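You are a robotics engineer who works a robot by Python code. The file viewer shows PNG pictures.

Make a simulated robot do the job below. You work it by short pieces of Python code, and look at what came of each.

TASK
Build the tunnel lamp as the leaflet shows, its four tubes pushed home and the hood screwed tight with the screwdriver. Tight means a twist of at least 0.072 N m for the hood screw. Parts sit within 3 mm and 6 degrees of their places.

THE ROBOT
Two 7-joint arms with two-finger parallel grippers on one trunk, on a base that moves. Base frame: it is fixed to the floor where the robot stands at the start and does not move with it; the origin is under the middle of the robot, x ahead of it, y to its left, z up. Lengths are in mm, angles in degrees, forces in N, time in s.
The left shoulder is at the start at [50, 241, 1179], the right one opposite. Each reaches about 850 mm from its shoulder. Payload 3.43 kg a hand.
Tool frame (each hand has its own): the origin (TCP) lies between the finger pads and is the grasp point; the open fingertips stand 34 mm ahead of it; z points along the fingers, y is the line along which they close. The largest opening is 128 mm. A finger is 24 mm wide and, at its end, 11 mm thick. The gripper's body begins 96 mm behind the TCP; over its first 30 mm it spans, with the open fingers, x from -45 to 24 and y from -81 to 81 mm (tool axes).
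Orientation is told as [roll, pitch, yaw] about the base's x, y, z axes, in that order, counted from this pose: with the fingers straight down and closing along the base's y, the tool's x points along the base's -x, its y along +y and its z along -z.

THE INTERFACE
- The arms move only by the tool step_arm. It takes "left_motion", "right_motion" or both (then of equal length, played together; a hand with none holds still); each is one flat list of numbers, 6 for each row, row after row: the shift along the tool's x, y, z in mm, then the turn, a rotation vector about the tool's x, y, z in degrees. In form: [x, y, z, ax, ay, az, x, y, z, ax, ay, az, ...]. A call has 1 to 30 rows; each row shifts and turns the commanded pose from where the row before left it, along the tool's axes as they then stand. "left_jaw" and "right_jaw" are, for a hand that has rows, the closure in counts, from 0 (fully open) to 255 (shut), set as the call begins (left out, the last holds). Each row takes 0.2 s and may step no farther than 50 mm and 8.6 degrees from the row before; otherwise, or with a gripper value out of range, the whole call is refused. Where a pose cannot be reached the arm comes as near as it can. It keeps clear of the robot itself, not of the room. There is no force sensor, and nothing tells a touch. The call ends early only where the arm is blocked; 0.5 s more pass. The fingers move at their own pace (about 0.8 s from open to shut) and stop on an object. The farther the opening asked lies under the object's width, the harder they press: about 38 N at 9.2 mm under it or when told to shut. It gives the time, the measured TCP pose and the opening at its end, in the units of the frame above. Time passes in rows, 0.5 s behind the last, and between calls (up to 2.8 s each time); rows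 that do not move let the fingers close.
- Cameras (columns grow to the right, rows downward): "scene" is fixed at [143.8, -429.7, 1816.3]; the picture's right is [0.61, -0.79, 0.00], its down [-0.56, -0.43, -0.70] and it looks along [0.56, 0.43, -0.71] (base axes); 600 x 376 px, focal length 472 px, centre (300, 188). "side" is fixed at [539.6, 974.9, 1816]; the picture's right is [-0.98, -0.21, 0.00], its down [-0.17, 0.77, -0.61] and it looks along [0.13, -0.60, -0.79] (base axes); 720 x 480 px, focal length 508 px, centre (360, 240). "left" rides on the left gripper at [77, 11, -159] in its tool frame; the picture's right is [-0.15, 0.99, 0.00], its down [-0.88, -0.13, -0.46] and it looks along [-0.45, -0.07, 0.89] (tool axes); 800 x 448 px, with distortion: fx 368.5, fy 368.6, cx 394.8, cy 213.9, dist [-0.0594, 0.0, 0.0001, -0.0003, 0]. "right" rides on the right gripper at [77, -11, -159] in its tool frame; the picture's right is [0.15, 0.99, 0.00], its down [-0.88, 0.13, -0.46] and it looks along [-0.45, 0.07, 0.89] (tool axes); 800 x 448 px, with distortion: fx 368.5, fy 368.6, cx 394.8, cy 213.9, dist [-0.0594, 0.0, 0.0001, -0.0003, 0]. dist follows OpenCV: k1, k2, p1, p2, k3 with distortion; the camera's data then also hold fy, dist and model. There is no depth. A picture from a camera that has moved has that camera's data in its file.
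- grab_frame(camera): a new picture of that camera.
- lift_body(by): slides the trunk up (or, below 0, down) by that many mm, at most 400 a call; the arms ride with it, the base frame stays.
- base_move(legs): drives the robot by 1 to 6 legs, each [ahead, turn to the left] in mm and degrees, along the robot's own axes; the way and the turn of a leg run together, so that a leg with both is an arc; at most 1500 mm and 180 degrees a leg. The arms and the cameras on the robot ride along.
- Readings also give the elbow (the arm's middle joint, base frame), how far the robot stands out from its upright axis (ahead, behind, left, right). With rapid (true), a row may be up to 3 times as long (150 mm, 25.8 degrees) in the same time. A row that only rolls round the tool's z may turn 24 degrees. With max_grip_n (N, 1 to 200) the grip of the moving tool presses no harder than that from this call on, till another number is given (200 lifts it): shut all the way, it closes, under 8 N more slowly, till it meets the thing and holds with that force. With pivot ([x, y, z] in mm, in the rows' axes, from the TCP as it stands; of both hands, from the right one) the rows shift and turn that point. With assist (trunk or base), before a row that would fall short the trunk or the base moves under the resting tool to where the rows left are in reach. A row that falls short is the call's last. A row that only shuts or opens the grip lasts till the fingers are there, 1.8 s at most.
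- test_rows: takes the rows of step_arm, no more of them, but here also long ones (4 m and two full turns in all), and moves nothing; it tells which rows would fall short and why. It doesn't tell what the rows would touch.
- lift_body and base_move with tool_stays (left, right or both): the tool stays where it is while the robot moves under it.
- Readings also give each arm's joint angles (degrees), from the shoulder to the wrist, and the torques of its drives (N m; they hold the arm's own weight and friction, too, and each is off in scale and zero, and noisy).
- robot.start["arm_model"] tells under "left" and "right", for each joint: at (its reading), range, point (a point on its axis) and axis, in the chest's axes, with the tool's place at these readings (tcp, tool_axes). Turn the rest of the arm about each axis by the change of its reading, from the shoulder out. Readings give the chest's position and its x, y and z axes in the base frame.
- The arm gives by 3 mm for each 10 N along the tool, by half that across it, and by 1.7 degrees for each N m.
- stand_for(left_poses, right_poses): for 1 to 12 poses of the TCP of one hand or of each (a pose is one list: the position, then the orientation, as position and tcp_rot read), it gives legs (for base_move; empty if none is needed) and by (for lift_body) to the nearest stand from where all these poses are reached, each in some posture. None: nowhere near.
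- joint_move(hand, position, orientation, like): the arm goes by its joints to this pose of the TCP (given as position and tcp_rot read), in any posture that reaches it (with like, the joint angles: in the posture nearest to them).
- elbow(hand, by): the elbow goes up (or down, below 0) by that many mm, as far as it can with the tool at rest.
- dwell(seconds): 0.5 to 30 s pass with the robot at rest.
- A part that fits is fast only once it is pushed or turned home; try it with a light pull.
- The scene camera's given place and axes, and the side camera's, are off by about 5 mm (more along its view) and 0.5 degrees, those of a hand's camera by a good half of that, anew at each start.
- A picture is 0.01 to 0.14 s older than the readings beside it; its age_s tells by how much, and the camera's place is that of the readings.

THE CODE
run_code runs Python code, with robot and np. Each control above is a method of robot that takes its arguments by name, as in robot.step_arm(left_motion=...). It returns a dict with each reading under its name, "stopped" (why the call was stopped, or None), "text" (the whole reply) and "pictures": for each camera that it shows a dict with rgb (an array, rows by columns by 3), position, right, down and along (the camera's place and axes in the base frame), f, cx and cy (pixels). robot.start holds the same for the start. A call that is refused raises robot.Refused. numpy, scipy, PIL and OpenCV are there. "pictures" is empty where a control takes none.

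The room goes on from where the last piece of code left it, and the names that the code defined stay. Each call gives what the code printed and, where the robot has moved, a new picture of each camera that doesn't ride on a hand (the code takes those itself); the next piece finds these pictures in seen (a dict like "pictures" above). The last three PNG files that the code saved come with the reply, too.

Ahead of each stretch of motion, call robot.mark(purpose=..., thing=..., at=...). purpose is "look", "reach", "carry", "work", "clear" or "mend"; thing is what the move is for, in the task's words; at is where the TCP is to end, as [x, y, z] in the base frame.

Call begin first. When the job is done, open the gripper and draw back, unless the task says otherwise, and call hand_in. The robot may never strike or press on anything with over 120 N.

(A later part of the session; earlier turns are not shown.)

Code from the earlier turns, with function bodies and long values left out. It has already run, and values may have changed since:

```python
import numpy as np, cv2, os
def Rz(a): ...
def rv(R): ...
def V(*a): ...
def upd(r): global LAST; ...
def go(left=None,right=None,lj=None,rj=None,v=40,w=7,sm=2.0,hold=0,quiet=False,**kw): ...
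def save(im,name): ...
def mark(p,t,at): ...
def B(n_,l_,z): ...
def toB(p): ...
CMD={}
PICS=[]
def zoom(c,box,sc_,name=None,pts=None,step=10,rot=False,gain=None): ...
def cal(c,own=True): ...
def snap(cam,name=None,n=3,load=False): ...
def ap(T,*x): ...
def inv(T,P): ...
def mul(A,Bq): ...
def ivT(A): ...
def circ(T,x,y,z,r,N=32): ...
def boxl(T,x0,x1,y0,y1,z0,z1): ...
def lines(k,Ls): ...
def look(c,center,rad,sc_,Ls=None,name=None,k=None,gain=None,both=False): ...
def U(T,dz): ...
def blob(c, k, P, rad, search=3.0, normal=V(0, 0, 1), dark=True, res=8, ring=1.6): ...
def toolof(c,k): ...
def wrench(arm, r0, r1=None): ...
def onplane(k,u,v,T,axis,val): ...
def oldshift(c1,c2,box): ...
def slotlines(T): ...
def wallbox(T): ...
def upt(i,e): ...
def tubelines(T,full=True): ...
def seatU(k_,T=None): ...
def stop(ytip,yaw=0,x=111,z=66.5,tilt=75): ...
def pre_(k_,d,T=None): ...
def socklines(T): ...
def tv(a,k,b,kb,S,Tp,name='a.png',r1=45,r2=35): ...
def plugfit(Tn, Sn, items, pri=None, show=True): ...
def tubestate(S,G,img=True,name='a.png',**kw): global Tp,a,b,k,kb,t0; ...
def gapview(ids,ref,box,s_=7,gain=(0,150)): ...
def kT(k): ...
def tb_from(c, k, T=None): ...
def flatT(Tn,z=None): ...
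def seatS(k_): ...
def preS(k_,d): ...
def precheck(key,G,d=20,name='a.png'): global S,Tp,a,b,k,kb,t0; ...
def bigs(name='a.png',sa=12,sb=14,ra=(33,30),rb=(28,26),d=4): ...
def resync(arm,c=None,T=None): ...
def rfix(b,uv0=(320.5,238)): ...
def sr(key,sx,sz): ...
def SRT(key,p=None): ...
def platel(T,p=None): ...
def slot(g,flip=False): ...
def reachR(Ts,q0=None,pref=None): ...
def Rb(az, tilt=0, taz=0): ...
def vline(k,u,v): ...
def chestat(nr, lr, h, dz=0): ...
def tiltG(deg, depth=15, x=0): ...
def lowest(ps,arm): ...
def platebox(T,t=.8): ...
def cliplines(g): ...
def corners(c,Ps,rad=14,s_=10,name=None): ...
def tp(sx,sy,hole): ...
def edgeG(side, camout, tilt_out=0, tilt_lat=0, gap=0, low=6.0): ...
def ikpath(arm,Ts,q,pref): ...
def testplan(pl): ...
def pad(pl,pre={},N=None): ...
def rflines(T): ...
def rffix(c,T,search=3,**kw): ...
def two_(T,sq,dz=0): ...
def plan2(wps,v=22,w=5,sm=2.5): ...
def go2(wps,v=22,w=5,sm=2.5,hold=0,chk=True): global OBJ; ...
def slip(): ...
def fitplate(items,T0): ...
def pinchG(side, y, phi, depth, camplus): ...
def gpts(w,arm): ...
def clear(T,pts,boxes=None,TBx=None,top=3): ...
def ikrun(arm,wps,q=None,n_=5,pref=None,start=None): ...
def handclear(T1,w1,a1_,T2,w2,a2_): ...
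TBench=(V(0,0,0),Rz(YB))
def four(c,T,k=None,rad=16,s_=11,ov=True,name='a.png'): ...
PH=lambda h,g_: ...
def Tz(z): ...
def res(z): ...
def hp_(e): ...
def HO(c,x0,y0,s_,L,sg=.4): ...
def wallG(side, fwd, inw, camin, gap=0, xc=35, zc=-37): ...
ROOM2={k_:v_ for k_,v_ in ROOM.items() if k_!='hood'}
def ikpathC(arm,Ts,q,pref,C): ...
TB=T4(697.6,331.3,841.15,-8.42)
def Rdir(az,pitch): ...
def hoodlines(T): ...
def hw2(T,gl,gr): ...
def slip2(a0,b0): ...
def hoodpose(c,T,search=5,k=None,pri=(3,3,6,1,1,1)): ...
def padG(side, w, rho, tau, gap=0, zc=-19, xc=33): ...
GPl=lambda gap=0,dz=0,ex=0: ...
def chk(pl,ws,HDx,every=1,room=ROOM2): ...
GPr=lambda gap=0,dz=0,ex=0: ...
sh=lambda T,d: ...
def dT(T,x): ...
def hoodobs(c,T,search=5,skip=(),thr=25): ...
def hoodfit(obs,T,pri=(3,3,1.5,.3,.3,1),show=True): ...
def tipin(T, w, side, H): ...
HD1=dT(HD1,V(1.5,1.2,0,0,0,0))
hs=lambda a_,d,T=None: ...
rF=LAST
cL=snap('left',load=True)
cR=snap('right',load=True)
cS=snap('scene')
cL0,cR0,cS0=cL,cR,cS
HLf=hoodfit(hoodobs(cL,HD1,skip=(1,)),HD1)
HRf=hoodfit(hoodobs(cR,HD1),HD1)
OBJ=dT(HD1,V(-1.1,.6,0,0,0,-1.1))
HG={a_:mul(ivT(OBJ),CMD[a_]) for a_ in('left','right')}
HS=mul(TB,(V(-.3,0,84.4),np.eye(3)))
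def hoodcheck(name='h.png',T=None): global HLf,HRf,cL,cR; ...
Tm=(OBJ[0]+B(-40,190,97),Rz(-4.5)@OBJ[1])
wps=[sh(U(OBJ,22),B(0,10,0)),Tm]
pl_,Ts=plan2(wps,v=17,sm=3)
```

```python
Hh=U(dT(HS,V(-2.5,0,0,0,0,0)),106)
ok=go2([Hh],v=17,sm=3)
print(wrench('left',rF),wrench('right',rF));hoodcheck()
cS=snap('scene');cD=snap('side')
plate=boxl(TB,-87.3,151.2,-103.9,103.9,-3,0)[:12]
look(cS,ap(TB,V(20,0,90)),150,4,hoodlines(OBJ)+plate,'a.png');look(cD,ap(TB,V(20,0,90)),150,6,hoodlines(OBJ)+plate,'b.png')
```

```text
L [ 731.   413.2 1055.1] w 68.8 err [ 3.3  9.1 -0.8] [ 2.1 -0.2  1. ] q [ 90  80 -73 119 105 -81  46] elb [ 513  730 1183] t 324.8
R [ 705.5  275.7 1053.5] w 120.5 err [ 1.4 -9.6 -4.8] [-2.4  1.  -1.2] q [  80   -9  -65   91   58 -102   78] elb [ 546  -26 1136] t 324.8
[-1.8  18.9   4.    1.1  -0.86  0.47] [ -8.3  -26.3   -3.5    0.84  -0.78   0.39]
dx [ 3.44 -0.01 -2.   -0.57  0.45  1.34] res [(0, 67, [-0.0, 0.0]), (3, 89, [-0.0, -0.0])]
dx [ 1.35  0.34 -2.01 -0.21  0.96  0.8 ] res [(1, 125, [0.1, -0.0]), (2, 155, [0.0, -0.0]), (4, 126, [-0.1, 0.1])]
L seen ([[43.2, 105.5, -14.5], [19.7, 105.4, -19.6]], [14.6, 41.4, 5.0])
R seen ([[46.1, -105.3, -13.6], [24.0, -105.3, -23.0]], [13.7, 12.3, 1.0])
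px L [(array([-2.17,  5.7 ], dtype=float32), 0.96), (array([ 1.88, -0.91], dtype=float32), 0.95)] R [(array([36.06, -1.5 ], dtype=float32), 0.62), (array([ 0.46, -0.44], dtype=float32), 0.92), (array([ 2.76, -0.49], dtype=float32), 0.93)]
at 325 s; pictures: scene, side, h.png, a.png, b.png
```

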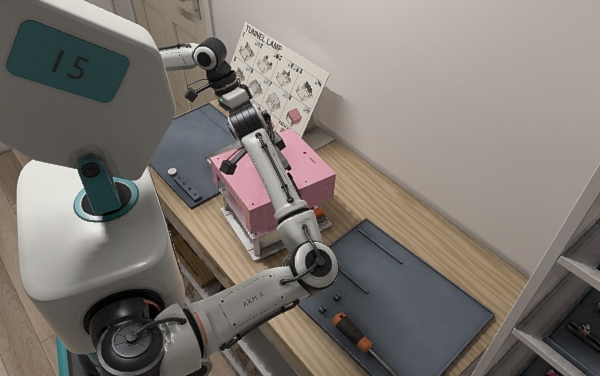

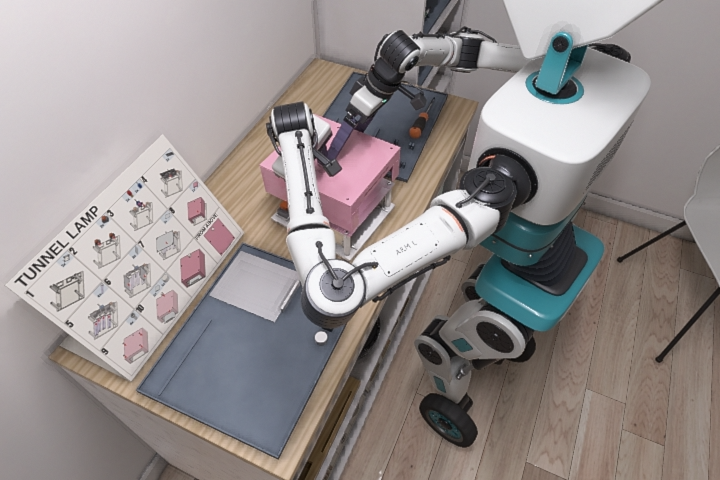

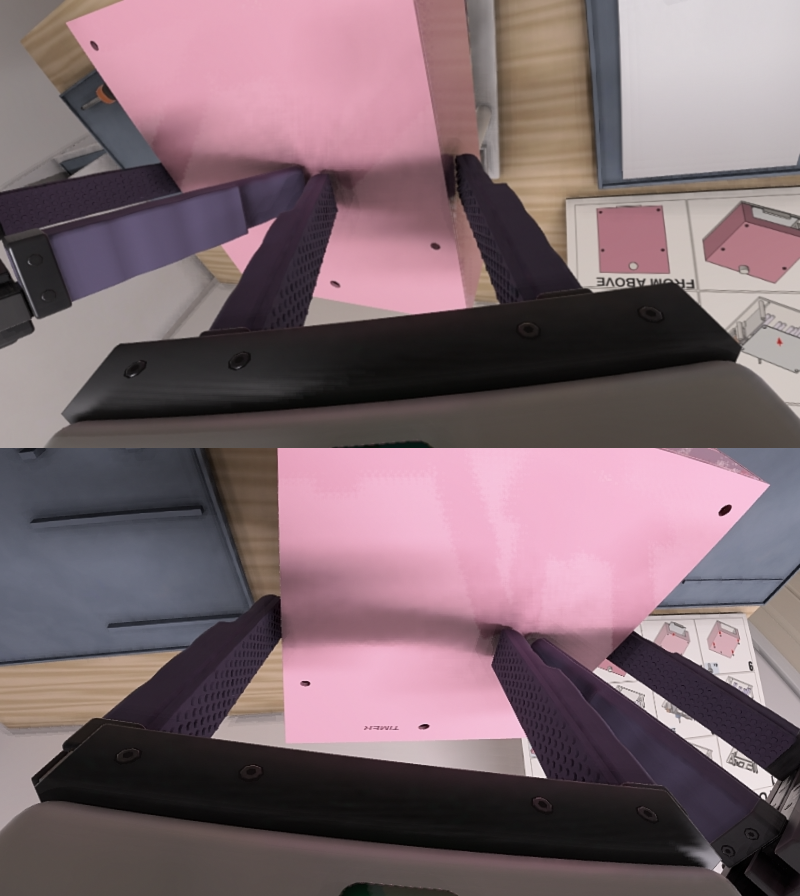

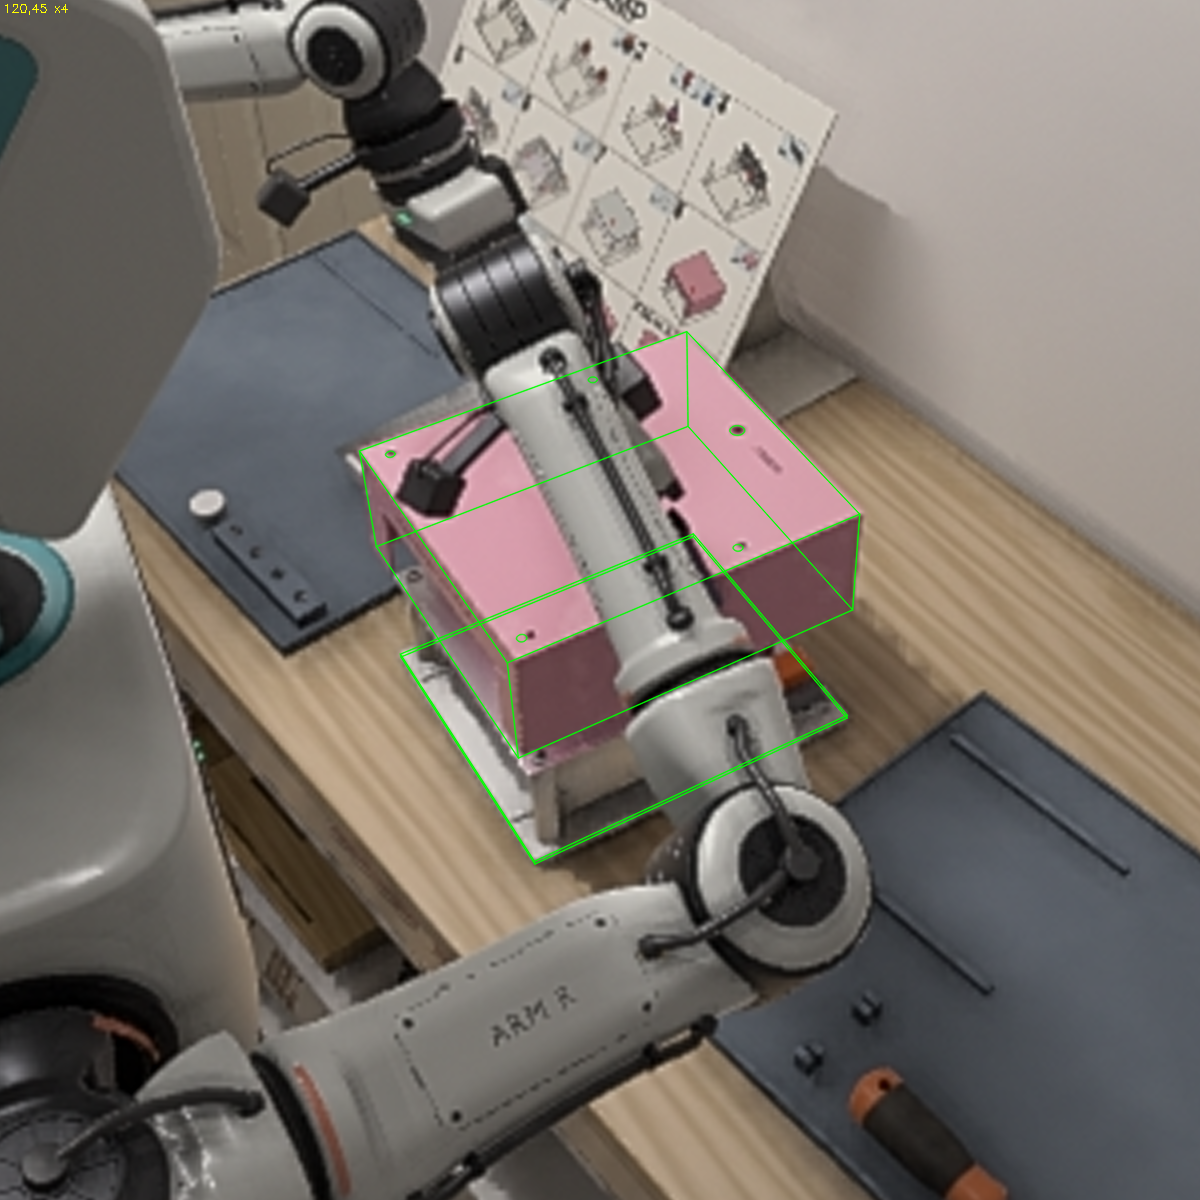

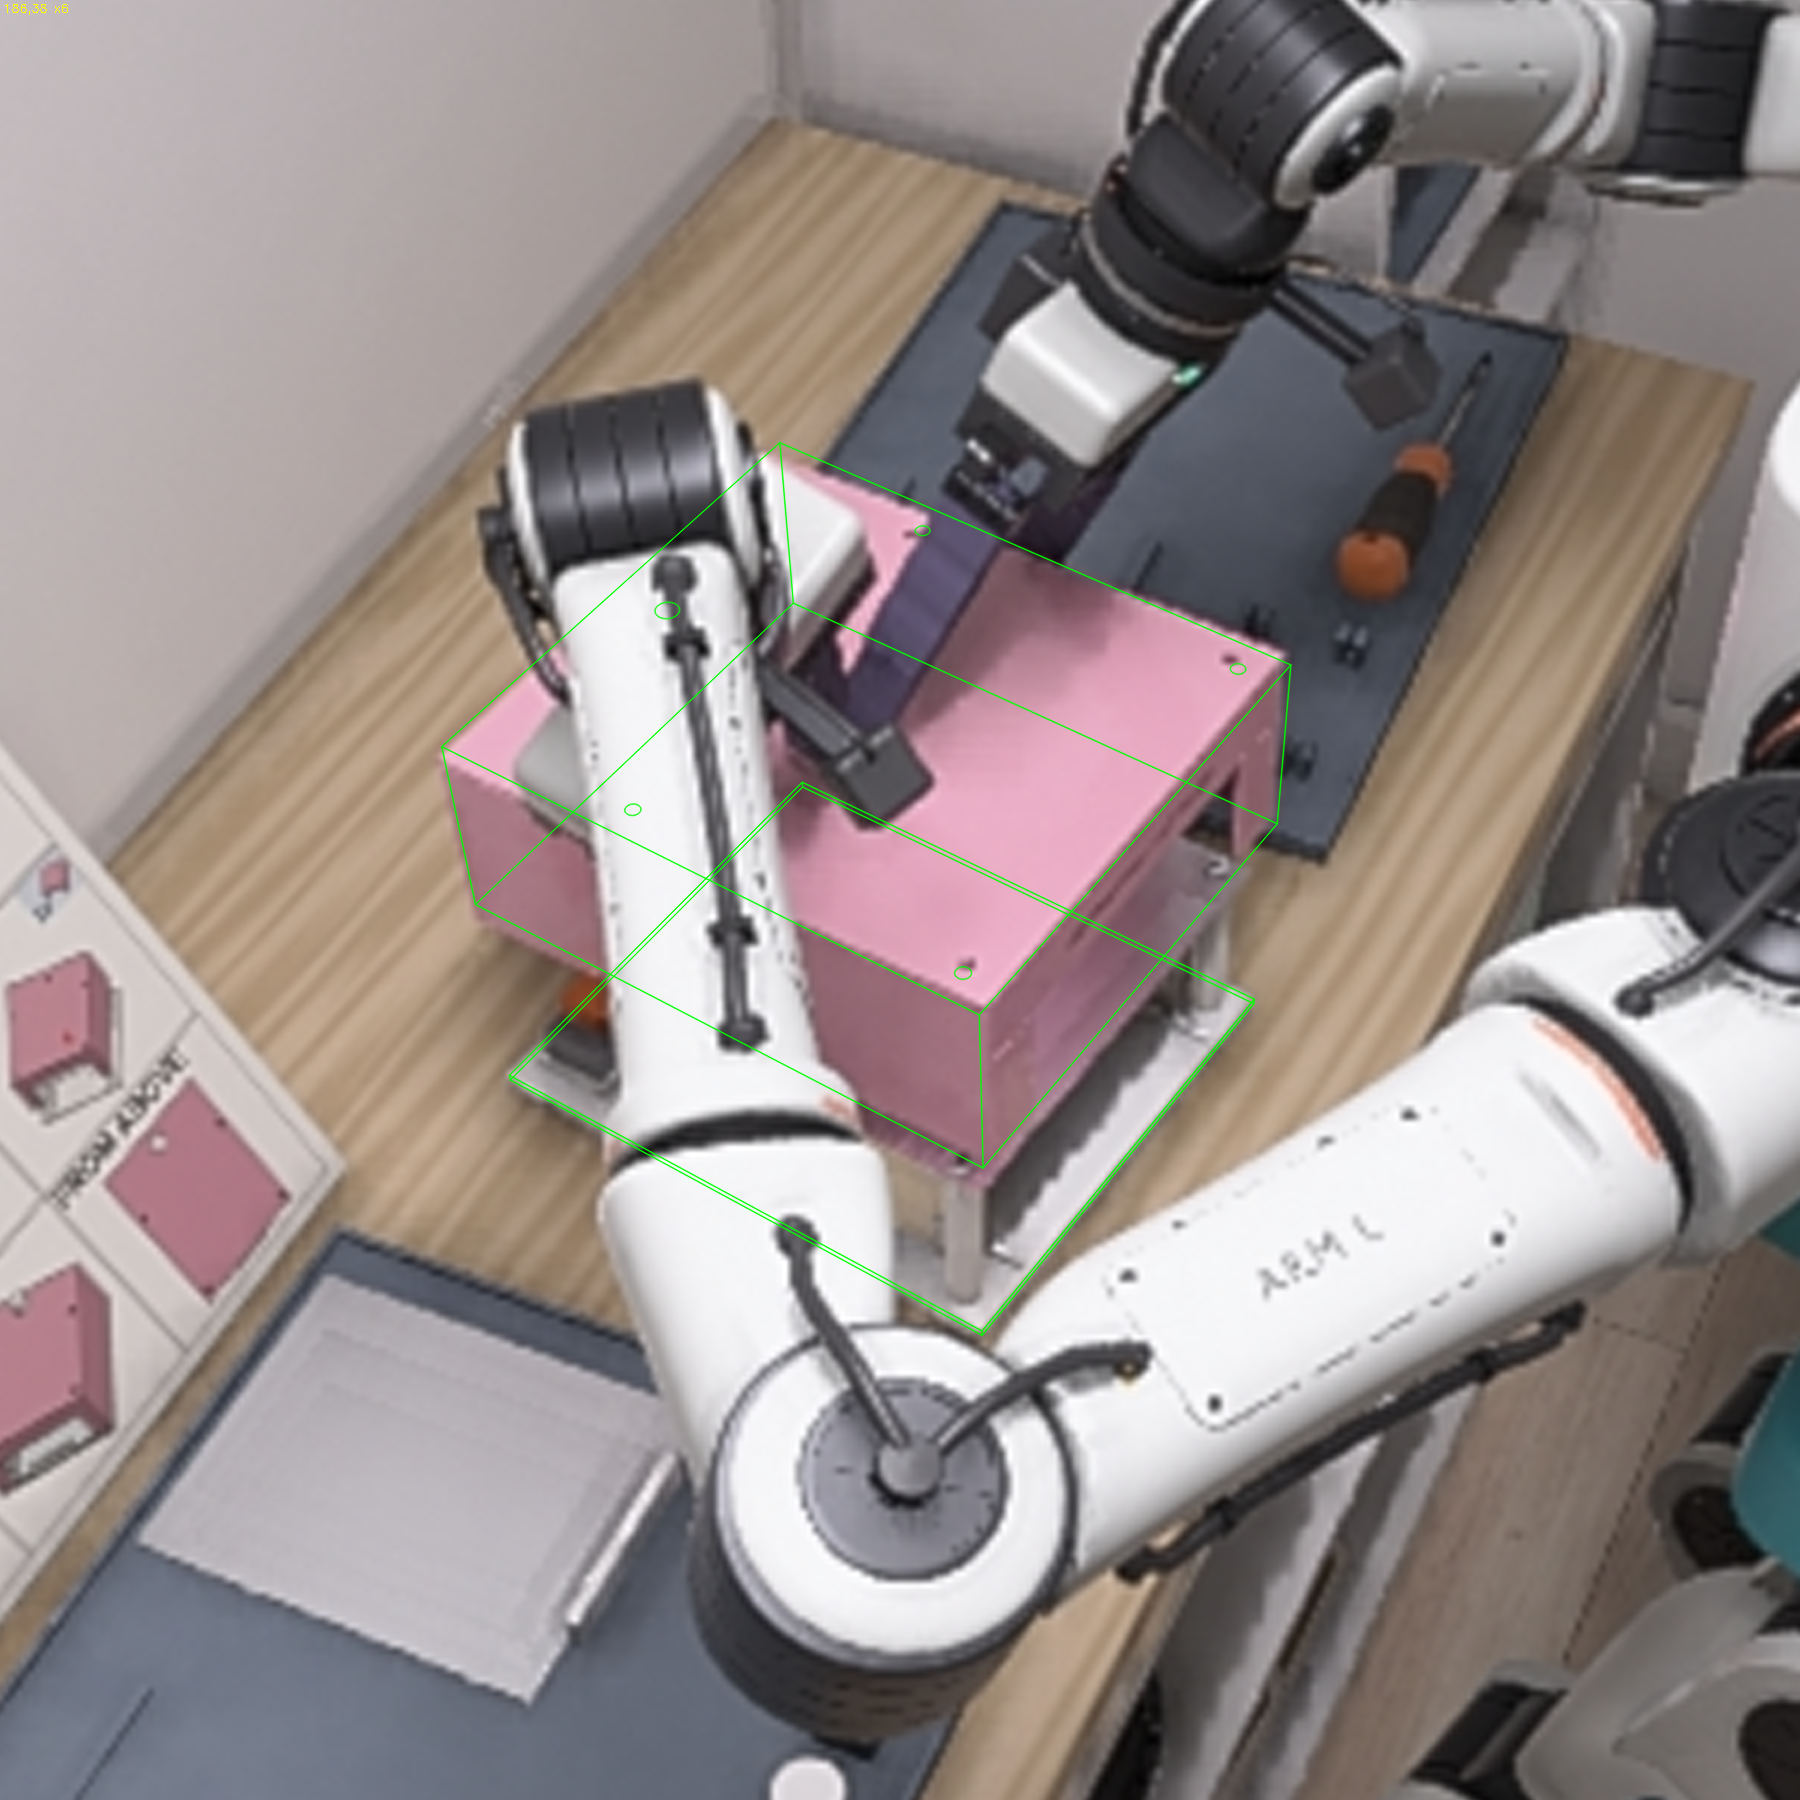

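```python
def relHS(T): return np.r_[inv(HS,T[0]),rv(HS[1].T@T[1])].round(2)
T0=dT(OBJ,V(2.5,0,-2,-.4,1.0,1.1))
oL=hoodobs(cL,T0,skip=(1,));oR=hoodobs(cR,T0);oS=hoodobs(cS,T0,skip=(0,),thr=15);oD=hoodobs(cD,T0,skip=(0,4),thr=15)
w_=(6,6,6,3,3,3)
for nm,o in(('L',oL),('R',oR),('S',oS),('D',oD),('SD',oS+oD),('LR',oL+oR),('all',oL+oR+oS+oD)):
    print(nm,end=' ');T=hoodfit(o,T0,pri=w_);print('    ->',relHS(T))
```

```text
L dx [ 0.17 -0.03  0.57  0.97  0.19  0.75] res [(0, 65, [0.0, -0.0]), (3, 89, [0.0, 0.0]), (4, 90, [-0.0, -0.0])]
    -> [  0.18  -0.02 104.57   0.58   1.2    1.84]
R dx [-0.86  0.02 -0.04  0.42  0.06 -0.04] res [(1, 124, [0.0, 0.0]), (2, 153, [-0.0, -0.0]), (4, 129, [-0.0, -0.0])]
    -> [ -0.87   0.01 103.97   0.02   1.06   1.06]
S dx [0.09 0.73 1.65 0.69 0.35 0.37] res [(1, 56, [0.1, 0.1]), (2, 57, [0.1, 0.1]), (3, 60, [-0.1, -0.1]), (4, 78, [-0.1, -0.1])]
    -> [  0.1    0.74 105.64   0.29   1.36   1.47]
D dx [-0.18 -0.48  1.39  0.94  0.08  0.69] res [(1, 44, [0.0, 0.0]), (2, 54, [0.0, 0.0]), (3, 54, [-0.1, -0.0])]
    -> [ -0.15  -0.47 105.39   0.54   1.09   1.78]
SD dx [-0.4   0.2   2.11  0.8   0.37  0.54] res [(1, 56, [0.1, 0.2]), (2, 57, [-0.1, 0.1]), (3, 60, [-0.0, 0.1]), (4, 78, [-0.2, -0.1]), (1, 44, [0.1, -0.0]), (2, 54, [-0.2, -0.0]), (3, 54, [-0.1, -0.2])]
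    -> [ -0.36   0.2  106.11   0.41   1.37   1.63]
LR dx [ 0.2  -0.71  0.01  1.08  0.27  0.75] res [(0, 65, [-0.9, -0.6]), (3, 89, [0.3, -0.1]), (4, 90, [-0.3, -0.8]), (1, 124, [0.4, 0.5]), (2, 153, [-0.1, 0.6]), (4, 129, [0.8, 0.2])]
    -> [  0.21  -0.7  104.02   0.69   1.28   1.84]
all dx [ 0.18 -0.51  0.12  0.96  0.27  0.67] res [(0, 65, [-0.6, -0.6]), (3, 89, [0.0, -0.3]), (4, 90, [-0.4, -0.7]), (1, 124, [0.5, 0.8]), (2, 153, [-0.0, 0.8]), (4, 129, [0.8, 0.3]), (1, 56, [0.5, 0.8]), (2, 57, [0.2, 0.8]), (3, 60, [0.5, 0.9]), (4, 78, [0.0, 0.4]), (1, 44, [-0.0, 0.5]), (2, 54, [-0.1, 0.3]), (3, 54, [-0.2, 0.3])]
    -> [  0.19  -0.5  104.12   0.56   1.28   1.76]
at 325 s; pictures: none, as the robot has not moved
```

```python
PINS=[V(h*72.36,g_*92.1,81.75) for h in(1,-1) for g_ in(1,-1)]
sides=[p for p in PICS if abs(p['position'][2]-1816)<1 and p['rgb'].shape[1]==720]
for nm,c_ in(('scene',cS0),('side',sides[-2])):
    k=cal(c_)
    for P in PINS:
        uv,mx,_=blob(c_,k,ap(TB,P),2.2,3)
        print(nm,P[:2],int(mx),(onplane(k,*uv,TB,2,81.75)-P).round(1))
```

```text
scene [72.36 92.1 ] 31 [-2.6 -4.2  0. ]
scene [ 72.36 -92.1 ] 30 [ 1.4  2.3 -0. ]
scene [-72.36  92.1 ] 47 [1.1 1.7 0. ]
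scene [-72.36 -92.1 ] 39 [1.5 1.5 0. ]
side [72.36 92.1 ] 49 [ 0.9 -1.1  0. ]
side [ 72.36 -92.1 ] 11 [-2.3 -0.8  0. ]
side [-72.36  92.1 ] 39 [ 1.  -0.7 -0. ]
side [-72.36 -92.1 ] 0 [-2.4 -4.8  0. ]
at 325 s; pictures: none, as the robot has not moved
```

```python
def hoodto(now,des,v=6,**kw):
    # move both hands so that the hood, seen at `now`, comes to `des`
    global OBJ,HG
    OBJ=now;HG={a_:mul(ivT(OBJ),CMD[a_]) for a_ in('left','right')};return go2(des if isinstance(des,list) else [des],v=v,w=1.0,sm=2,**kw)
def hoodall(T0,skipS=(0,),skipD=(0,4),show=False):
    global cL,cR,cS,cD,oL,oR,oS,oD,HLf,HRf
    cL=snap('left',load=True);cR=snap('right',load=True);cS=snap('scene');cD=snap('side')
    oL=hoodobs(cL,T0,skip=(1,));oR=hoodobs(cR,T0);oS=hoodobs(cS,T0,skip=skipS,thr=35);oD=hoodobs(cD,T0,skip=skipD,thr=35);out={}
    for nm,o in(('L',oL),('R',oR),('SD',oS+oD),('all',oL+oR+oS+oD)):
        if not o: continue
        out[nm]=hoodfit(o,T0,pri=(6,6,6,3,3,3),show=show);print(nm,[x[3] for x in o],relHS(out[nm]))
    print('L tip',tipin(toolof(cL,cal(cL)),LAST['left_grip_width'],1,out['L']),'R tip',tipin(toolof(cR,cal(cR)),LAST['right_grip_width'],-1,out['R']))
    print(wrench('left',rF),wrench('right',rF));return out
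hp=lambda *x:dT(HS,V(*x))
hoodto(hp(-.1,0,105,.45,1.3,1.6),hp(-1.5,0,89,0,0,0))
o_=hoodall(OBJ)
posts=[circ(TB,h*72.36,g_*92.1,z_,7.3) for h in(1,-1) for g_ in(1,-1) for z_ in(0,77.8)]
zoom(cL,(380,0,560,230),5,'a.png',pts=lines(cal(cL),hoodlines(o_['L'])+plate+posts));zoom(cL,(380,0,560,230),5,'b.png')
```

```text
L [ 731.1  414.7 1037.5] w 68.5 err [ 3.3 10.9 -2.3] [ 1.7 -0.2  0.8] q [ 88  82 -74 120 104 -78  42] elb [ 506  735 1184] t 326.1
R [ 703.8  277.3 1041.9] w 119.9 err [ 2.9 -8.4 -1.1] [-2.1  0.8 -1.1] q [  79   -8  -67   93   56 -101   81] elb [ 547  -23 1129] t 326.1
L [0, 3, 4] [-1.58  0.71 89.22 -0.52 -0.08  0.37]
R [1, 2, 4] [-1.98  1.36 90.52 -0.91 -0.23 -0.5 ]
SD [1, 2, 3, 4, 1, 2, 3] [-1.61  1.19 90.91 -0.64  0.08  0.09]
all [0, 3, 4, 1, 2, 4, 1, 2, 3, 4, 1, 2, 3] [-1.25  1.08 89.88 -0.56  0.1   0.08]
L tip ([[45.2, 104.6, -16.7], [21.9, 104.8, -22.2]], [15.5, 41.5, 3.2]) R tip ([[45.5, -105.2, -13.1], [23.5, -105.0, -22.7]], [13.4, 11.8, 2.2])
[ 0.3  17.4   5.    1.27 -0.52  0.51] [ -8.7  -24.2   -3.3    0.68  -0.66   0.34]
at 326 s; pictures: scene, side, a.png, b.png
```

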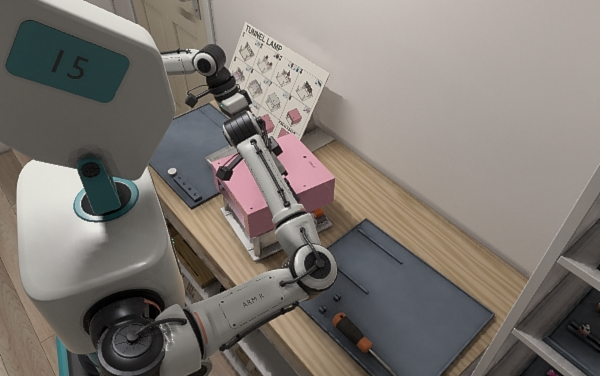

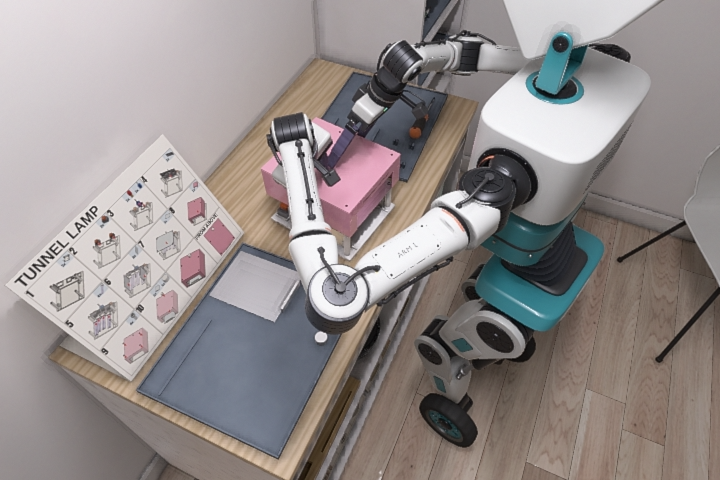

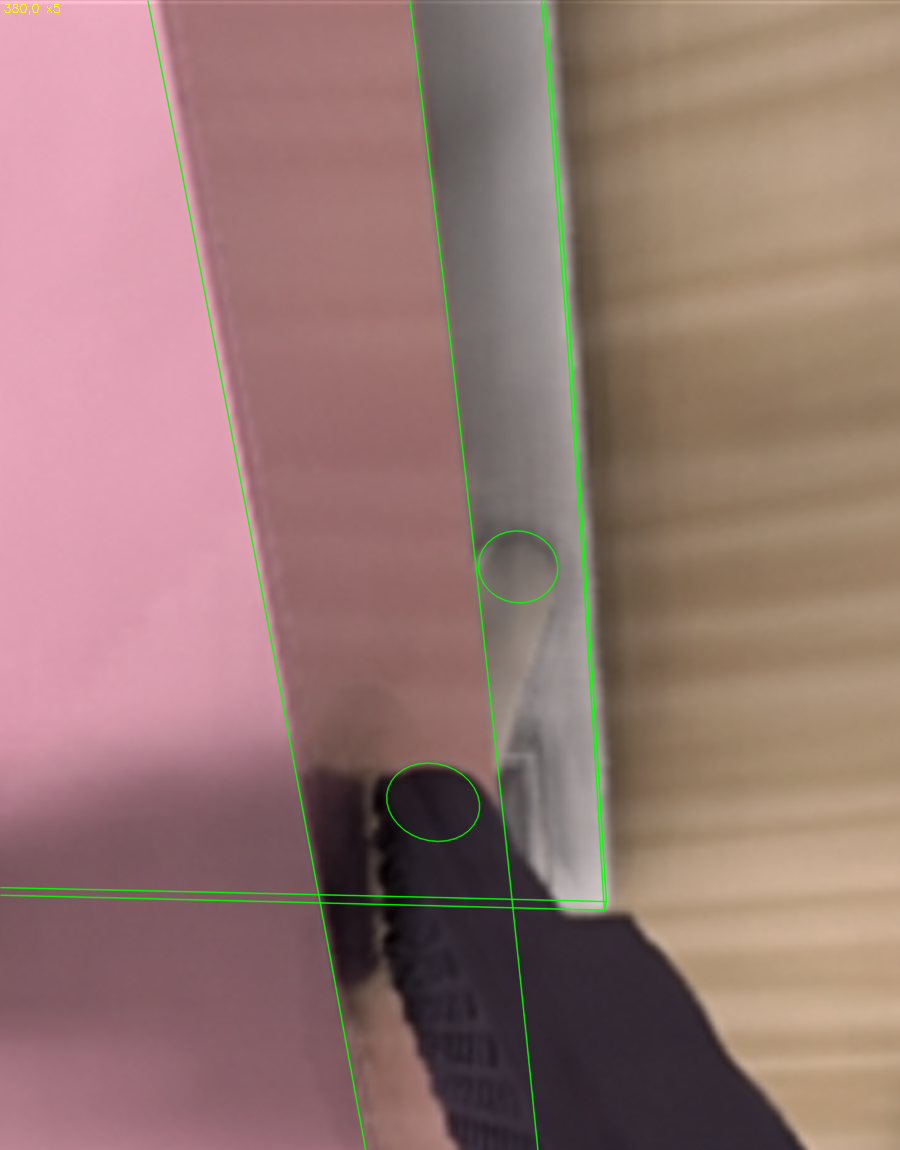

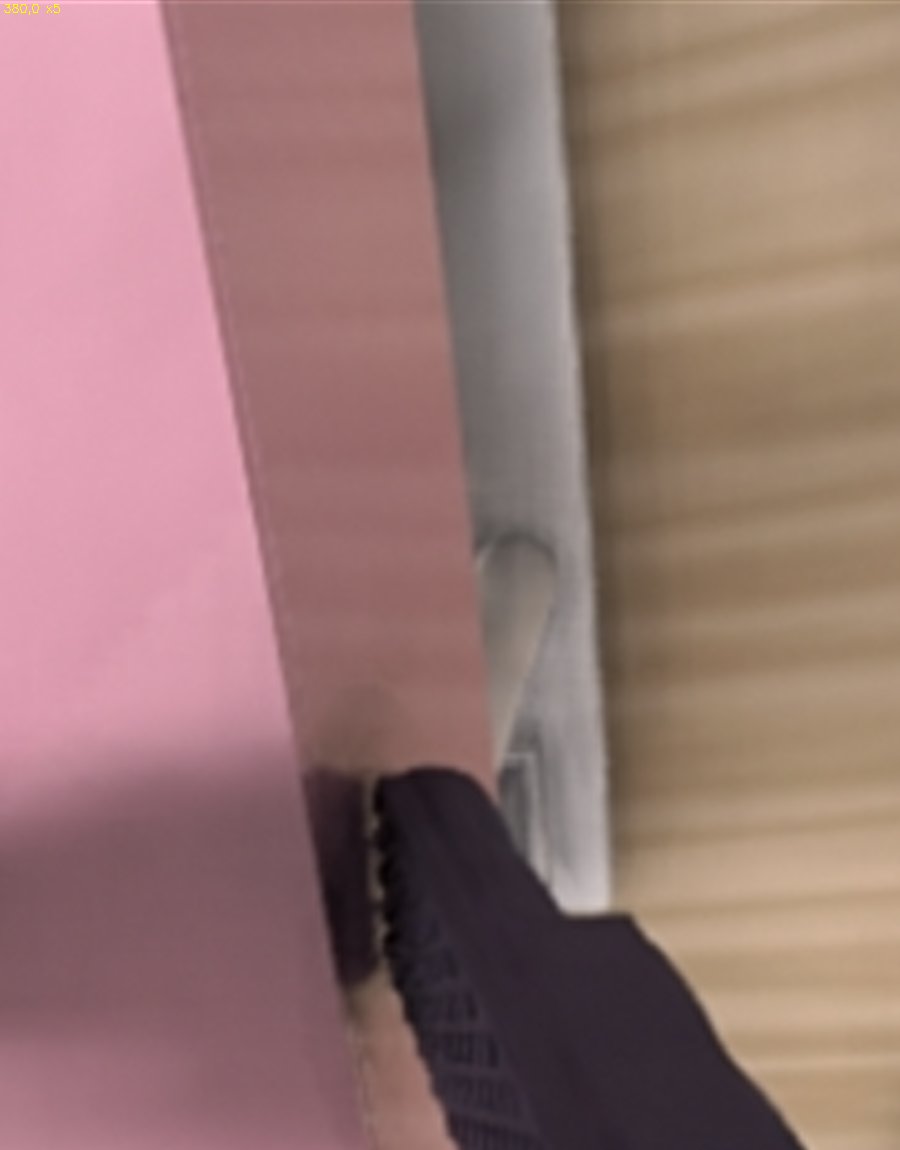

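```python
r0=LAST
hoodto(hp(-1.5,1.0,90,-.55,0,0),hp(-1.2,0.1,66,0,0,0),v=6)
o_=hoodall(OBJ);print(wrench('left',r0),wrench('right',r0))
save(np.hstack([zoom(cL,(380,0,560,230),3.5,pts=lines(cal(cL),hoodlines(o_['L'])+plate)),zoom(cS,(200,110,360,275),805/165,pts=lines(cal(cS),hoodlines(o_['SD'])+plate))[:805]]),'a.png')
```

```text
L [ 731.   412.8 1015.3] w 68.5 err [ 3.1 10.2 -1.2] [ 1.9 -0.2  1. ] q [ 85  82 -75 121 102 -75  42] elb [ 504  733 1181] t 328.0
R [ 704.6  275.3 1014.5] w 119.9 err [ 3.6 -9.2 -4. ] [-2.   0.8 -1.5] q [ 76  -7 -69  95  53 -99  82] elb [ 542  -33 1111] t 328.0
L [0, 3, 4] [-1.54 -0.86 64.42  1.04 -0.02  0.4 ]
R [1, 2, 4] [-0.6  -0.26 65.09  0.56 -0.1  -0.56]
SD [1, 2, 3, 4, 1, 2, 3] [-1.01 -0.47 65.75  0.89  0.38 -0.05]
all [0, 3, 4, 1, 2, 4, 1, 2, 3, 4, 1, 2, 3] [-0.43 -0.38 64.67  0.57  0.22 -0.28]
L tip ([[45.3, 104.7, -16.7], [21.9, 104.8, -22.2]], [15.6, 41.8, 4.1]) R tip ([[45.2, -105.0, -12.9], [23.2, -104.9, -22.5]], [13.4, 12.3, 0.6])
[ 0.4  18.3   5.4   1.02 -0.48  0.32] [ -7.9  -25.6   -3.3    0.91  -0.49   0.44]
[ 0.3   1.3   0.3  -0.33  0.11 -0.22] [ 1.5  -1.2  -0.6   0.21  0.22  0.1 ]
at 328 s; pictures: scene, side, a.png
```

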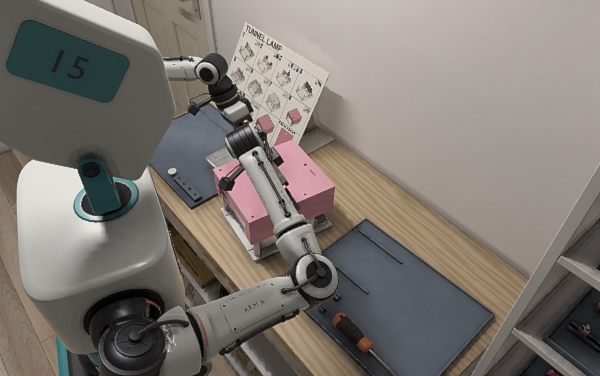

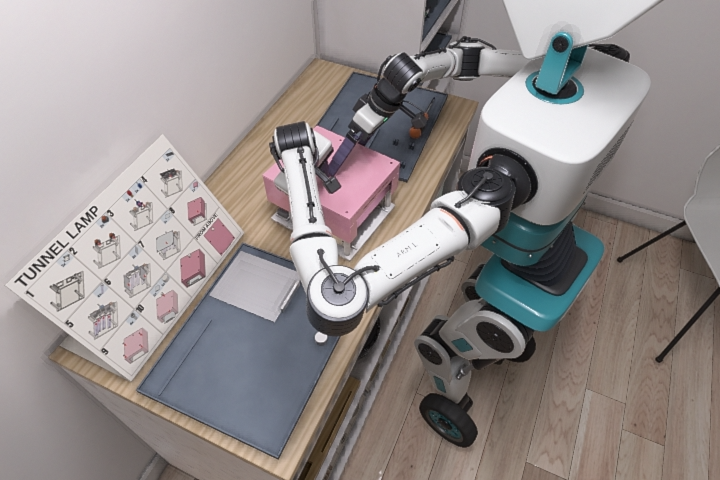

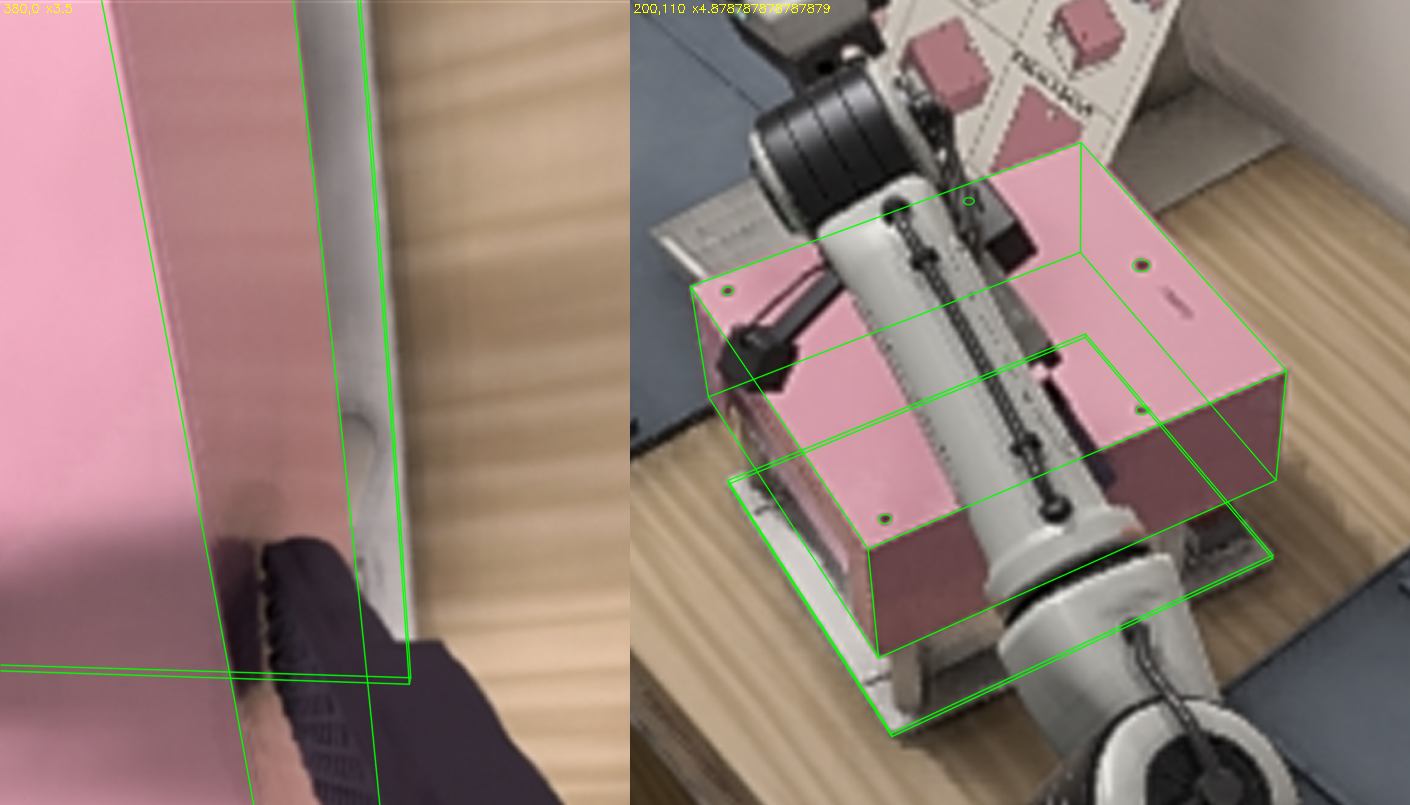

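```python
r0=LAST
hoodto(hp(-.9,-.4,65,.55,0.1,-.1),hp(-.4,0,18,0,0,0),v=8)
o_=hoodall(OBJ);print(wrench('left',r0),wrench('right',r0))
sft=[circ(TB,128.5,0,95,3)]
save(np.hstack([look(cL,ap(OBJ,V(127.5,0,0)),22,12,sft),look(cR,ap(OBJ,V(127.5,0,0)),22,12,sft),look(cS,ap(OBJ,V(127.5,0,0)),22,12,sft)]),'b.png')
save(np.hstack([zoom(cL,(380,0,560,230),3.5,pts=lines(cal(cL),hoodlines(o_['L'])+plate)),zoom(cS,(200,110,360,275),805/165,pts=lines(cal(cS),hoodlines(o_['SD'])+plate))[:805]]),'a.png')
```

```text
L [731.7 413.3 969. ] w 68.4 err [ 3.4 10.1  0.2] [ 2.  -0.3  0.7] q [ 79  83 -78 121  97 -66  40] elb [ 500  739 1173] t 329.8
R [704.7 276.  967.4] w 119.9 err [ 3.1 -9.2 -4.6] [-1.7  0.8 -1.1] q [ 71  -6 -73  96  49 -95  82] elb [ 536  -36 1086] t 329.8
L [0, 3, 4] [-1.01 -0.82 17.86  0.33 -0.17  0.19]
R [1, 2, 4] [-0.93  0.36 17.97  0.1  -0.2  -0.55]
SD [1, 2, 3, 4, 1, 2, 3] [-0.42  0.15 18.48  0.26  0.   -0.24]
all [0, 3, 4, 1, 2, 4, 1, 2, 3, 4, 1, 2, 3] [-0.61 -0.29 18.06  0.27  0.08 -0.15]
L tip ([[45.2, 104.7, -16.6], [21.9, 104.8, -22.1]], [15.5, 41.9, 3.8]) R tip ([[45.1, -105.0, -12.8], [23.1, -105.1, -22.5]], [12.5, 12.1, 0.9])
[ 2.6  14.6   4.9   1.42  0.07  0.24] [ -6.1  -24.4   -2.5    0.98  -0.26   0.52]
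[ 3.2  -2.7  -1.2   0.06  0.65 -0.18] [ 2.9   1.6  -0.5   0.02  0.33  0.07]
at 330 s; pictures: scene, side, b.png, a.png
```

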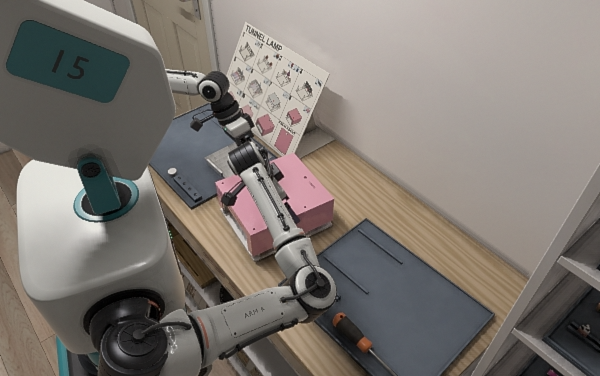

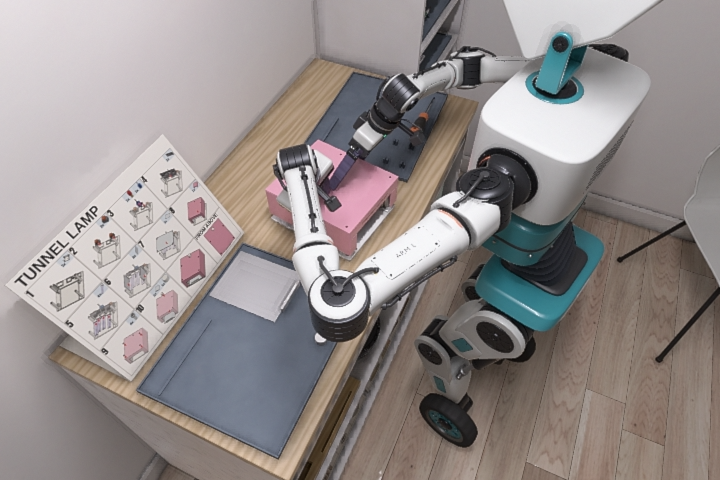

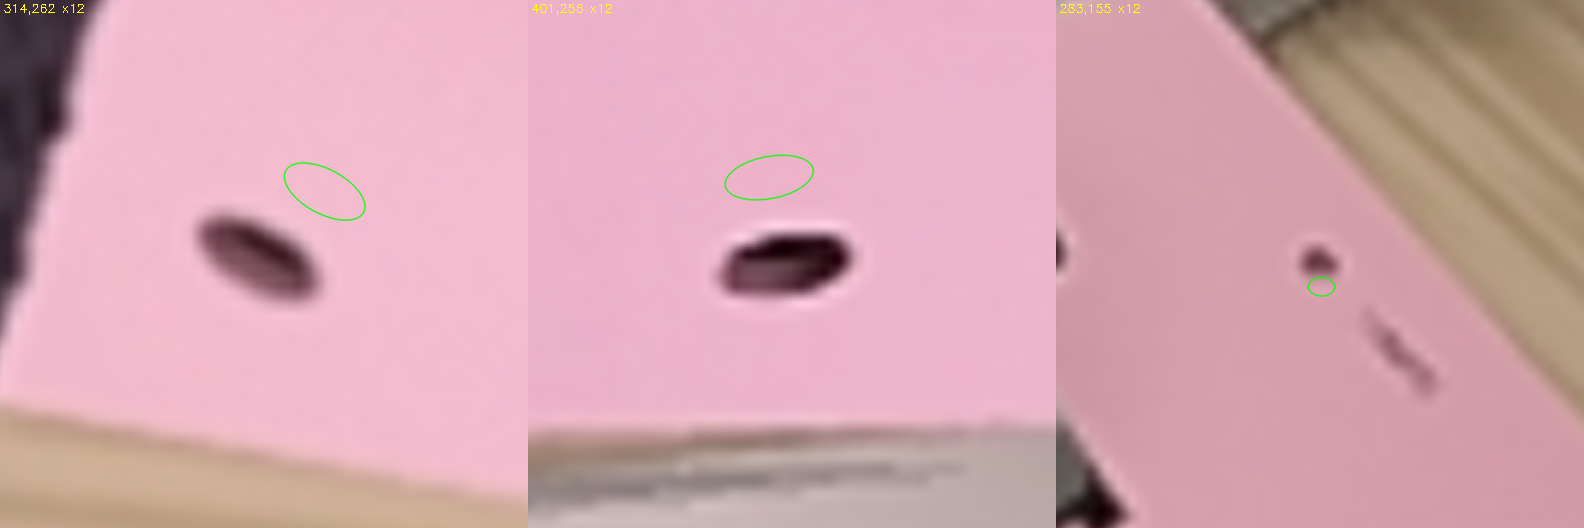

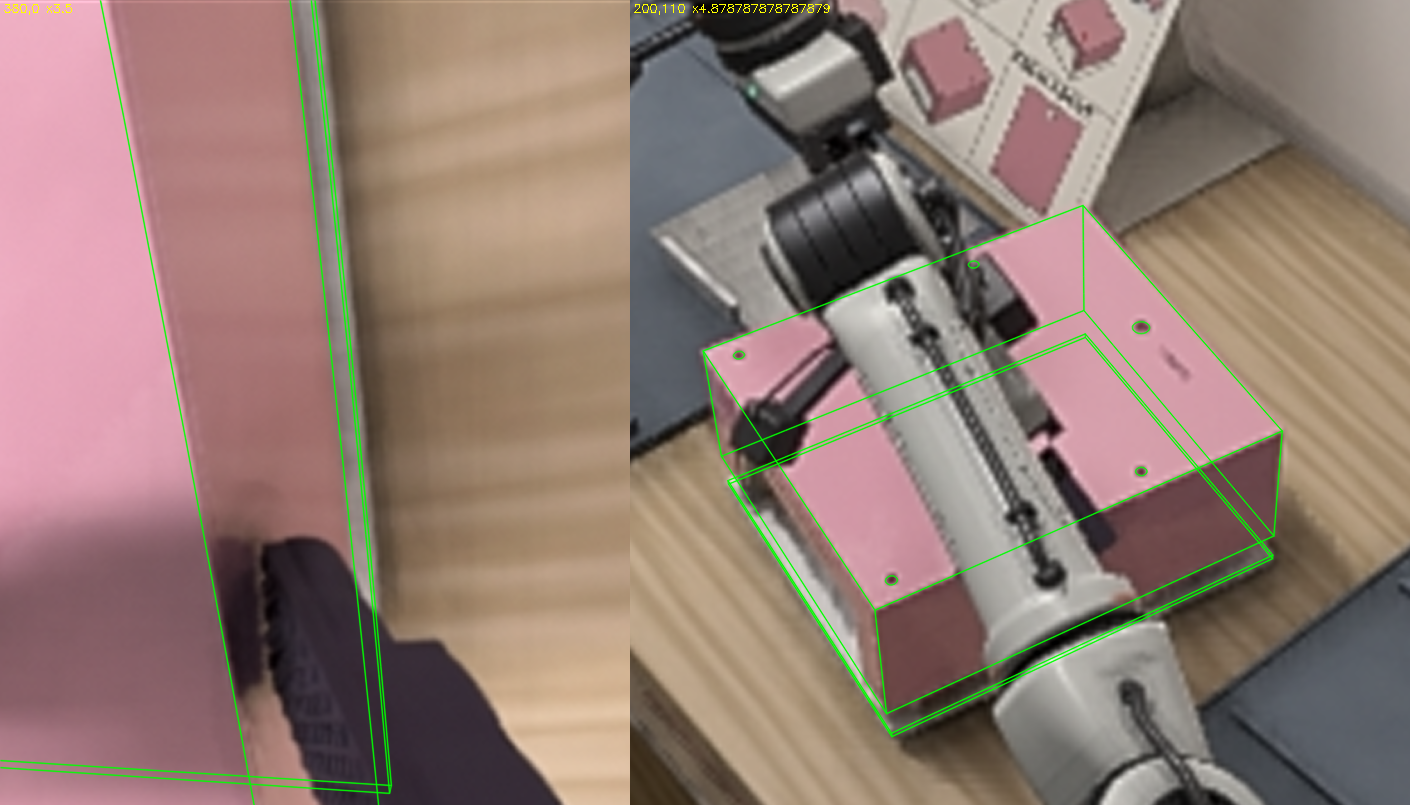

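```python
r0=LAST
hoodto(hp(-.65,-.2,18,.2,0,-.15),[hp(.3,0,14.5,0,0,0),hp(.3,0,4.5,0,0,0)],v=3.5)
o_=hoodall(OBJ);print(wrench('left',r0),wrench('right',r0))
save(np.hstack([look(cL,ap(OBJ,V(127.5,0,0)),22,12,sft),look(cR,ap(OBJ,V(127.5,0,0)),22,12,sft),look(cS,ap(OBJ,V(127.5,0,0)),22,12,sft)]),'b.png')
```

```text
L [732.6 412.5 954.2] w 68.4 err [ 3.4  9.1 -0.8] [ 1.9 -0.1  0.6] q [ 78  83 -79 121  96 -64  40] elb [ 498  737 1172] t 331.4
R [705.  274.8 955.1] w 119.9 err [  2.3 -10.5  -3.5] [-2.2  0.8 -1.3] q [ 70  -6 -75  95  48 -94  81] elb [ 536  -37 1080] t 331.4
L [0, 3, 4] [ 0.39 -1.15  4.98 -0.11 -0.01  0.16]
R [1, 2, 4] [ 0.18  0.45  4.71 -0.61 -0.03 -0.72]
SD [1, 2, 3, 4, 1, 2, 3] [ 0.18  0.37  6.68 -0.15  0.16 -0.13]
all [0, 3, 4, 1, 2, 4, 1, 2, 3, 4, 1, 2, 3] [ 0.64 -0.59  5.05 -0.2   0.22 -0.12]
L tip ([[45.2, 104.9, -16.4], [21.8, 104.9, -21.9]], [15.6, 41.8, 3.8]) R tip ([[45.7, -105.2, -13.1], [23.7, -105.2, -22.9]], [12.9, 11.8, 0.9])
[ 1.8  15.    5.3   1.37 -0.07  0.27] [ -5.5  -23.8   -2.7    1.    -0.15   0.52]
[-0.6   0.8   0.3  -0.16 -0.13  0.01] [ 0.9   0.7  -0.5  -0.    0.13 -0.  ]
at 331 s; pictures: scene, side, b.png
```

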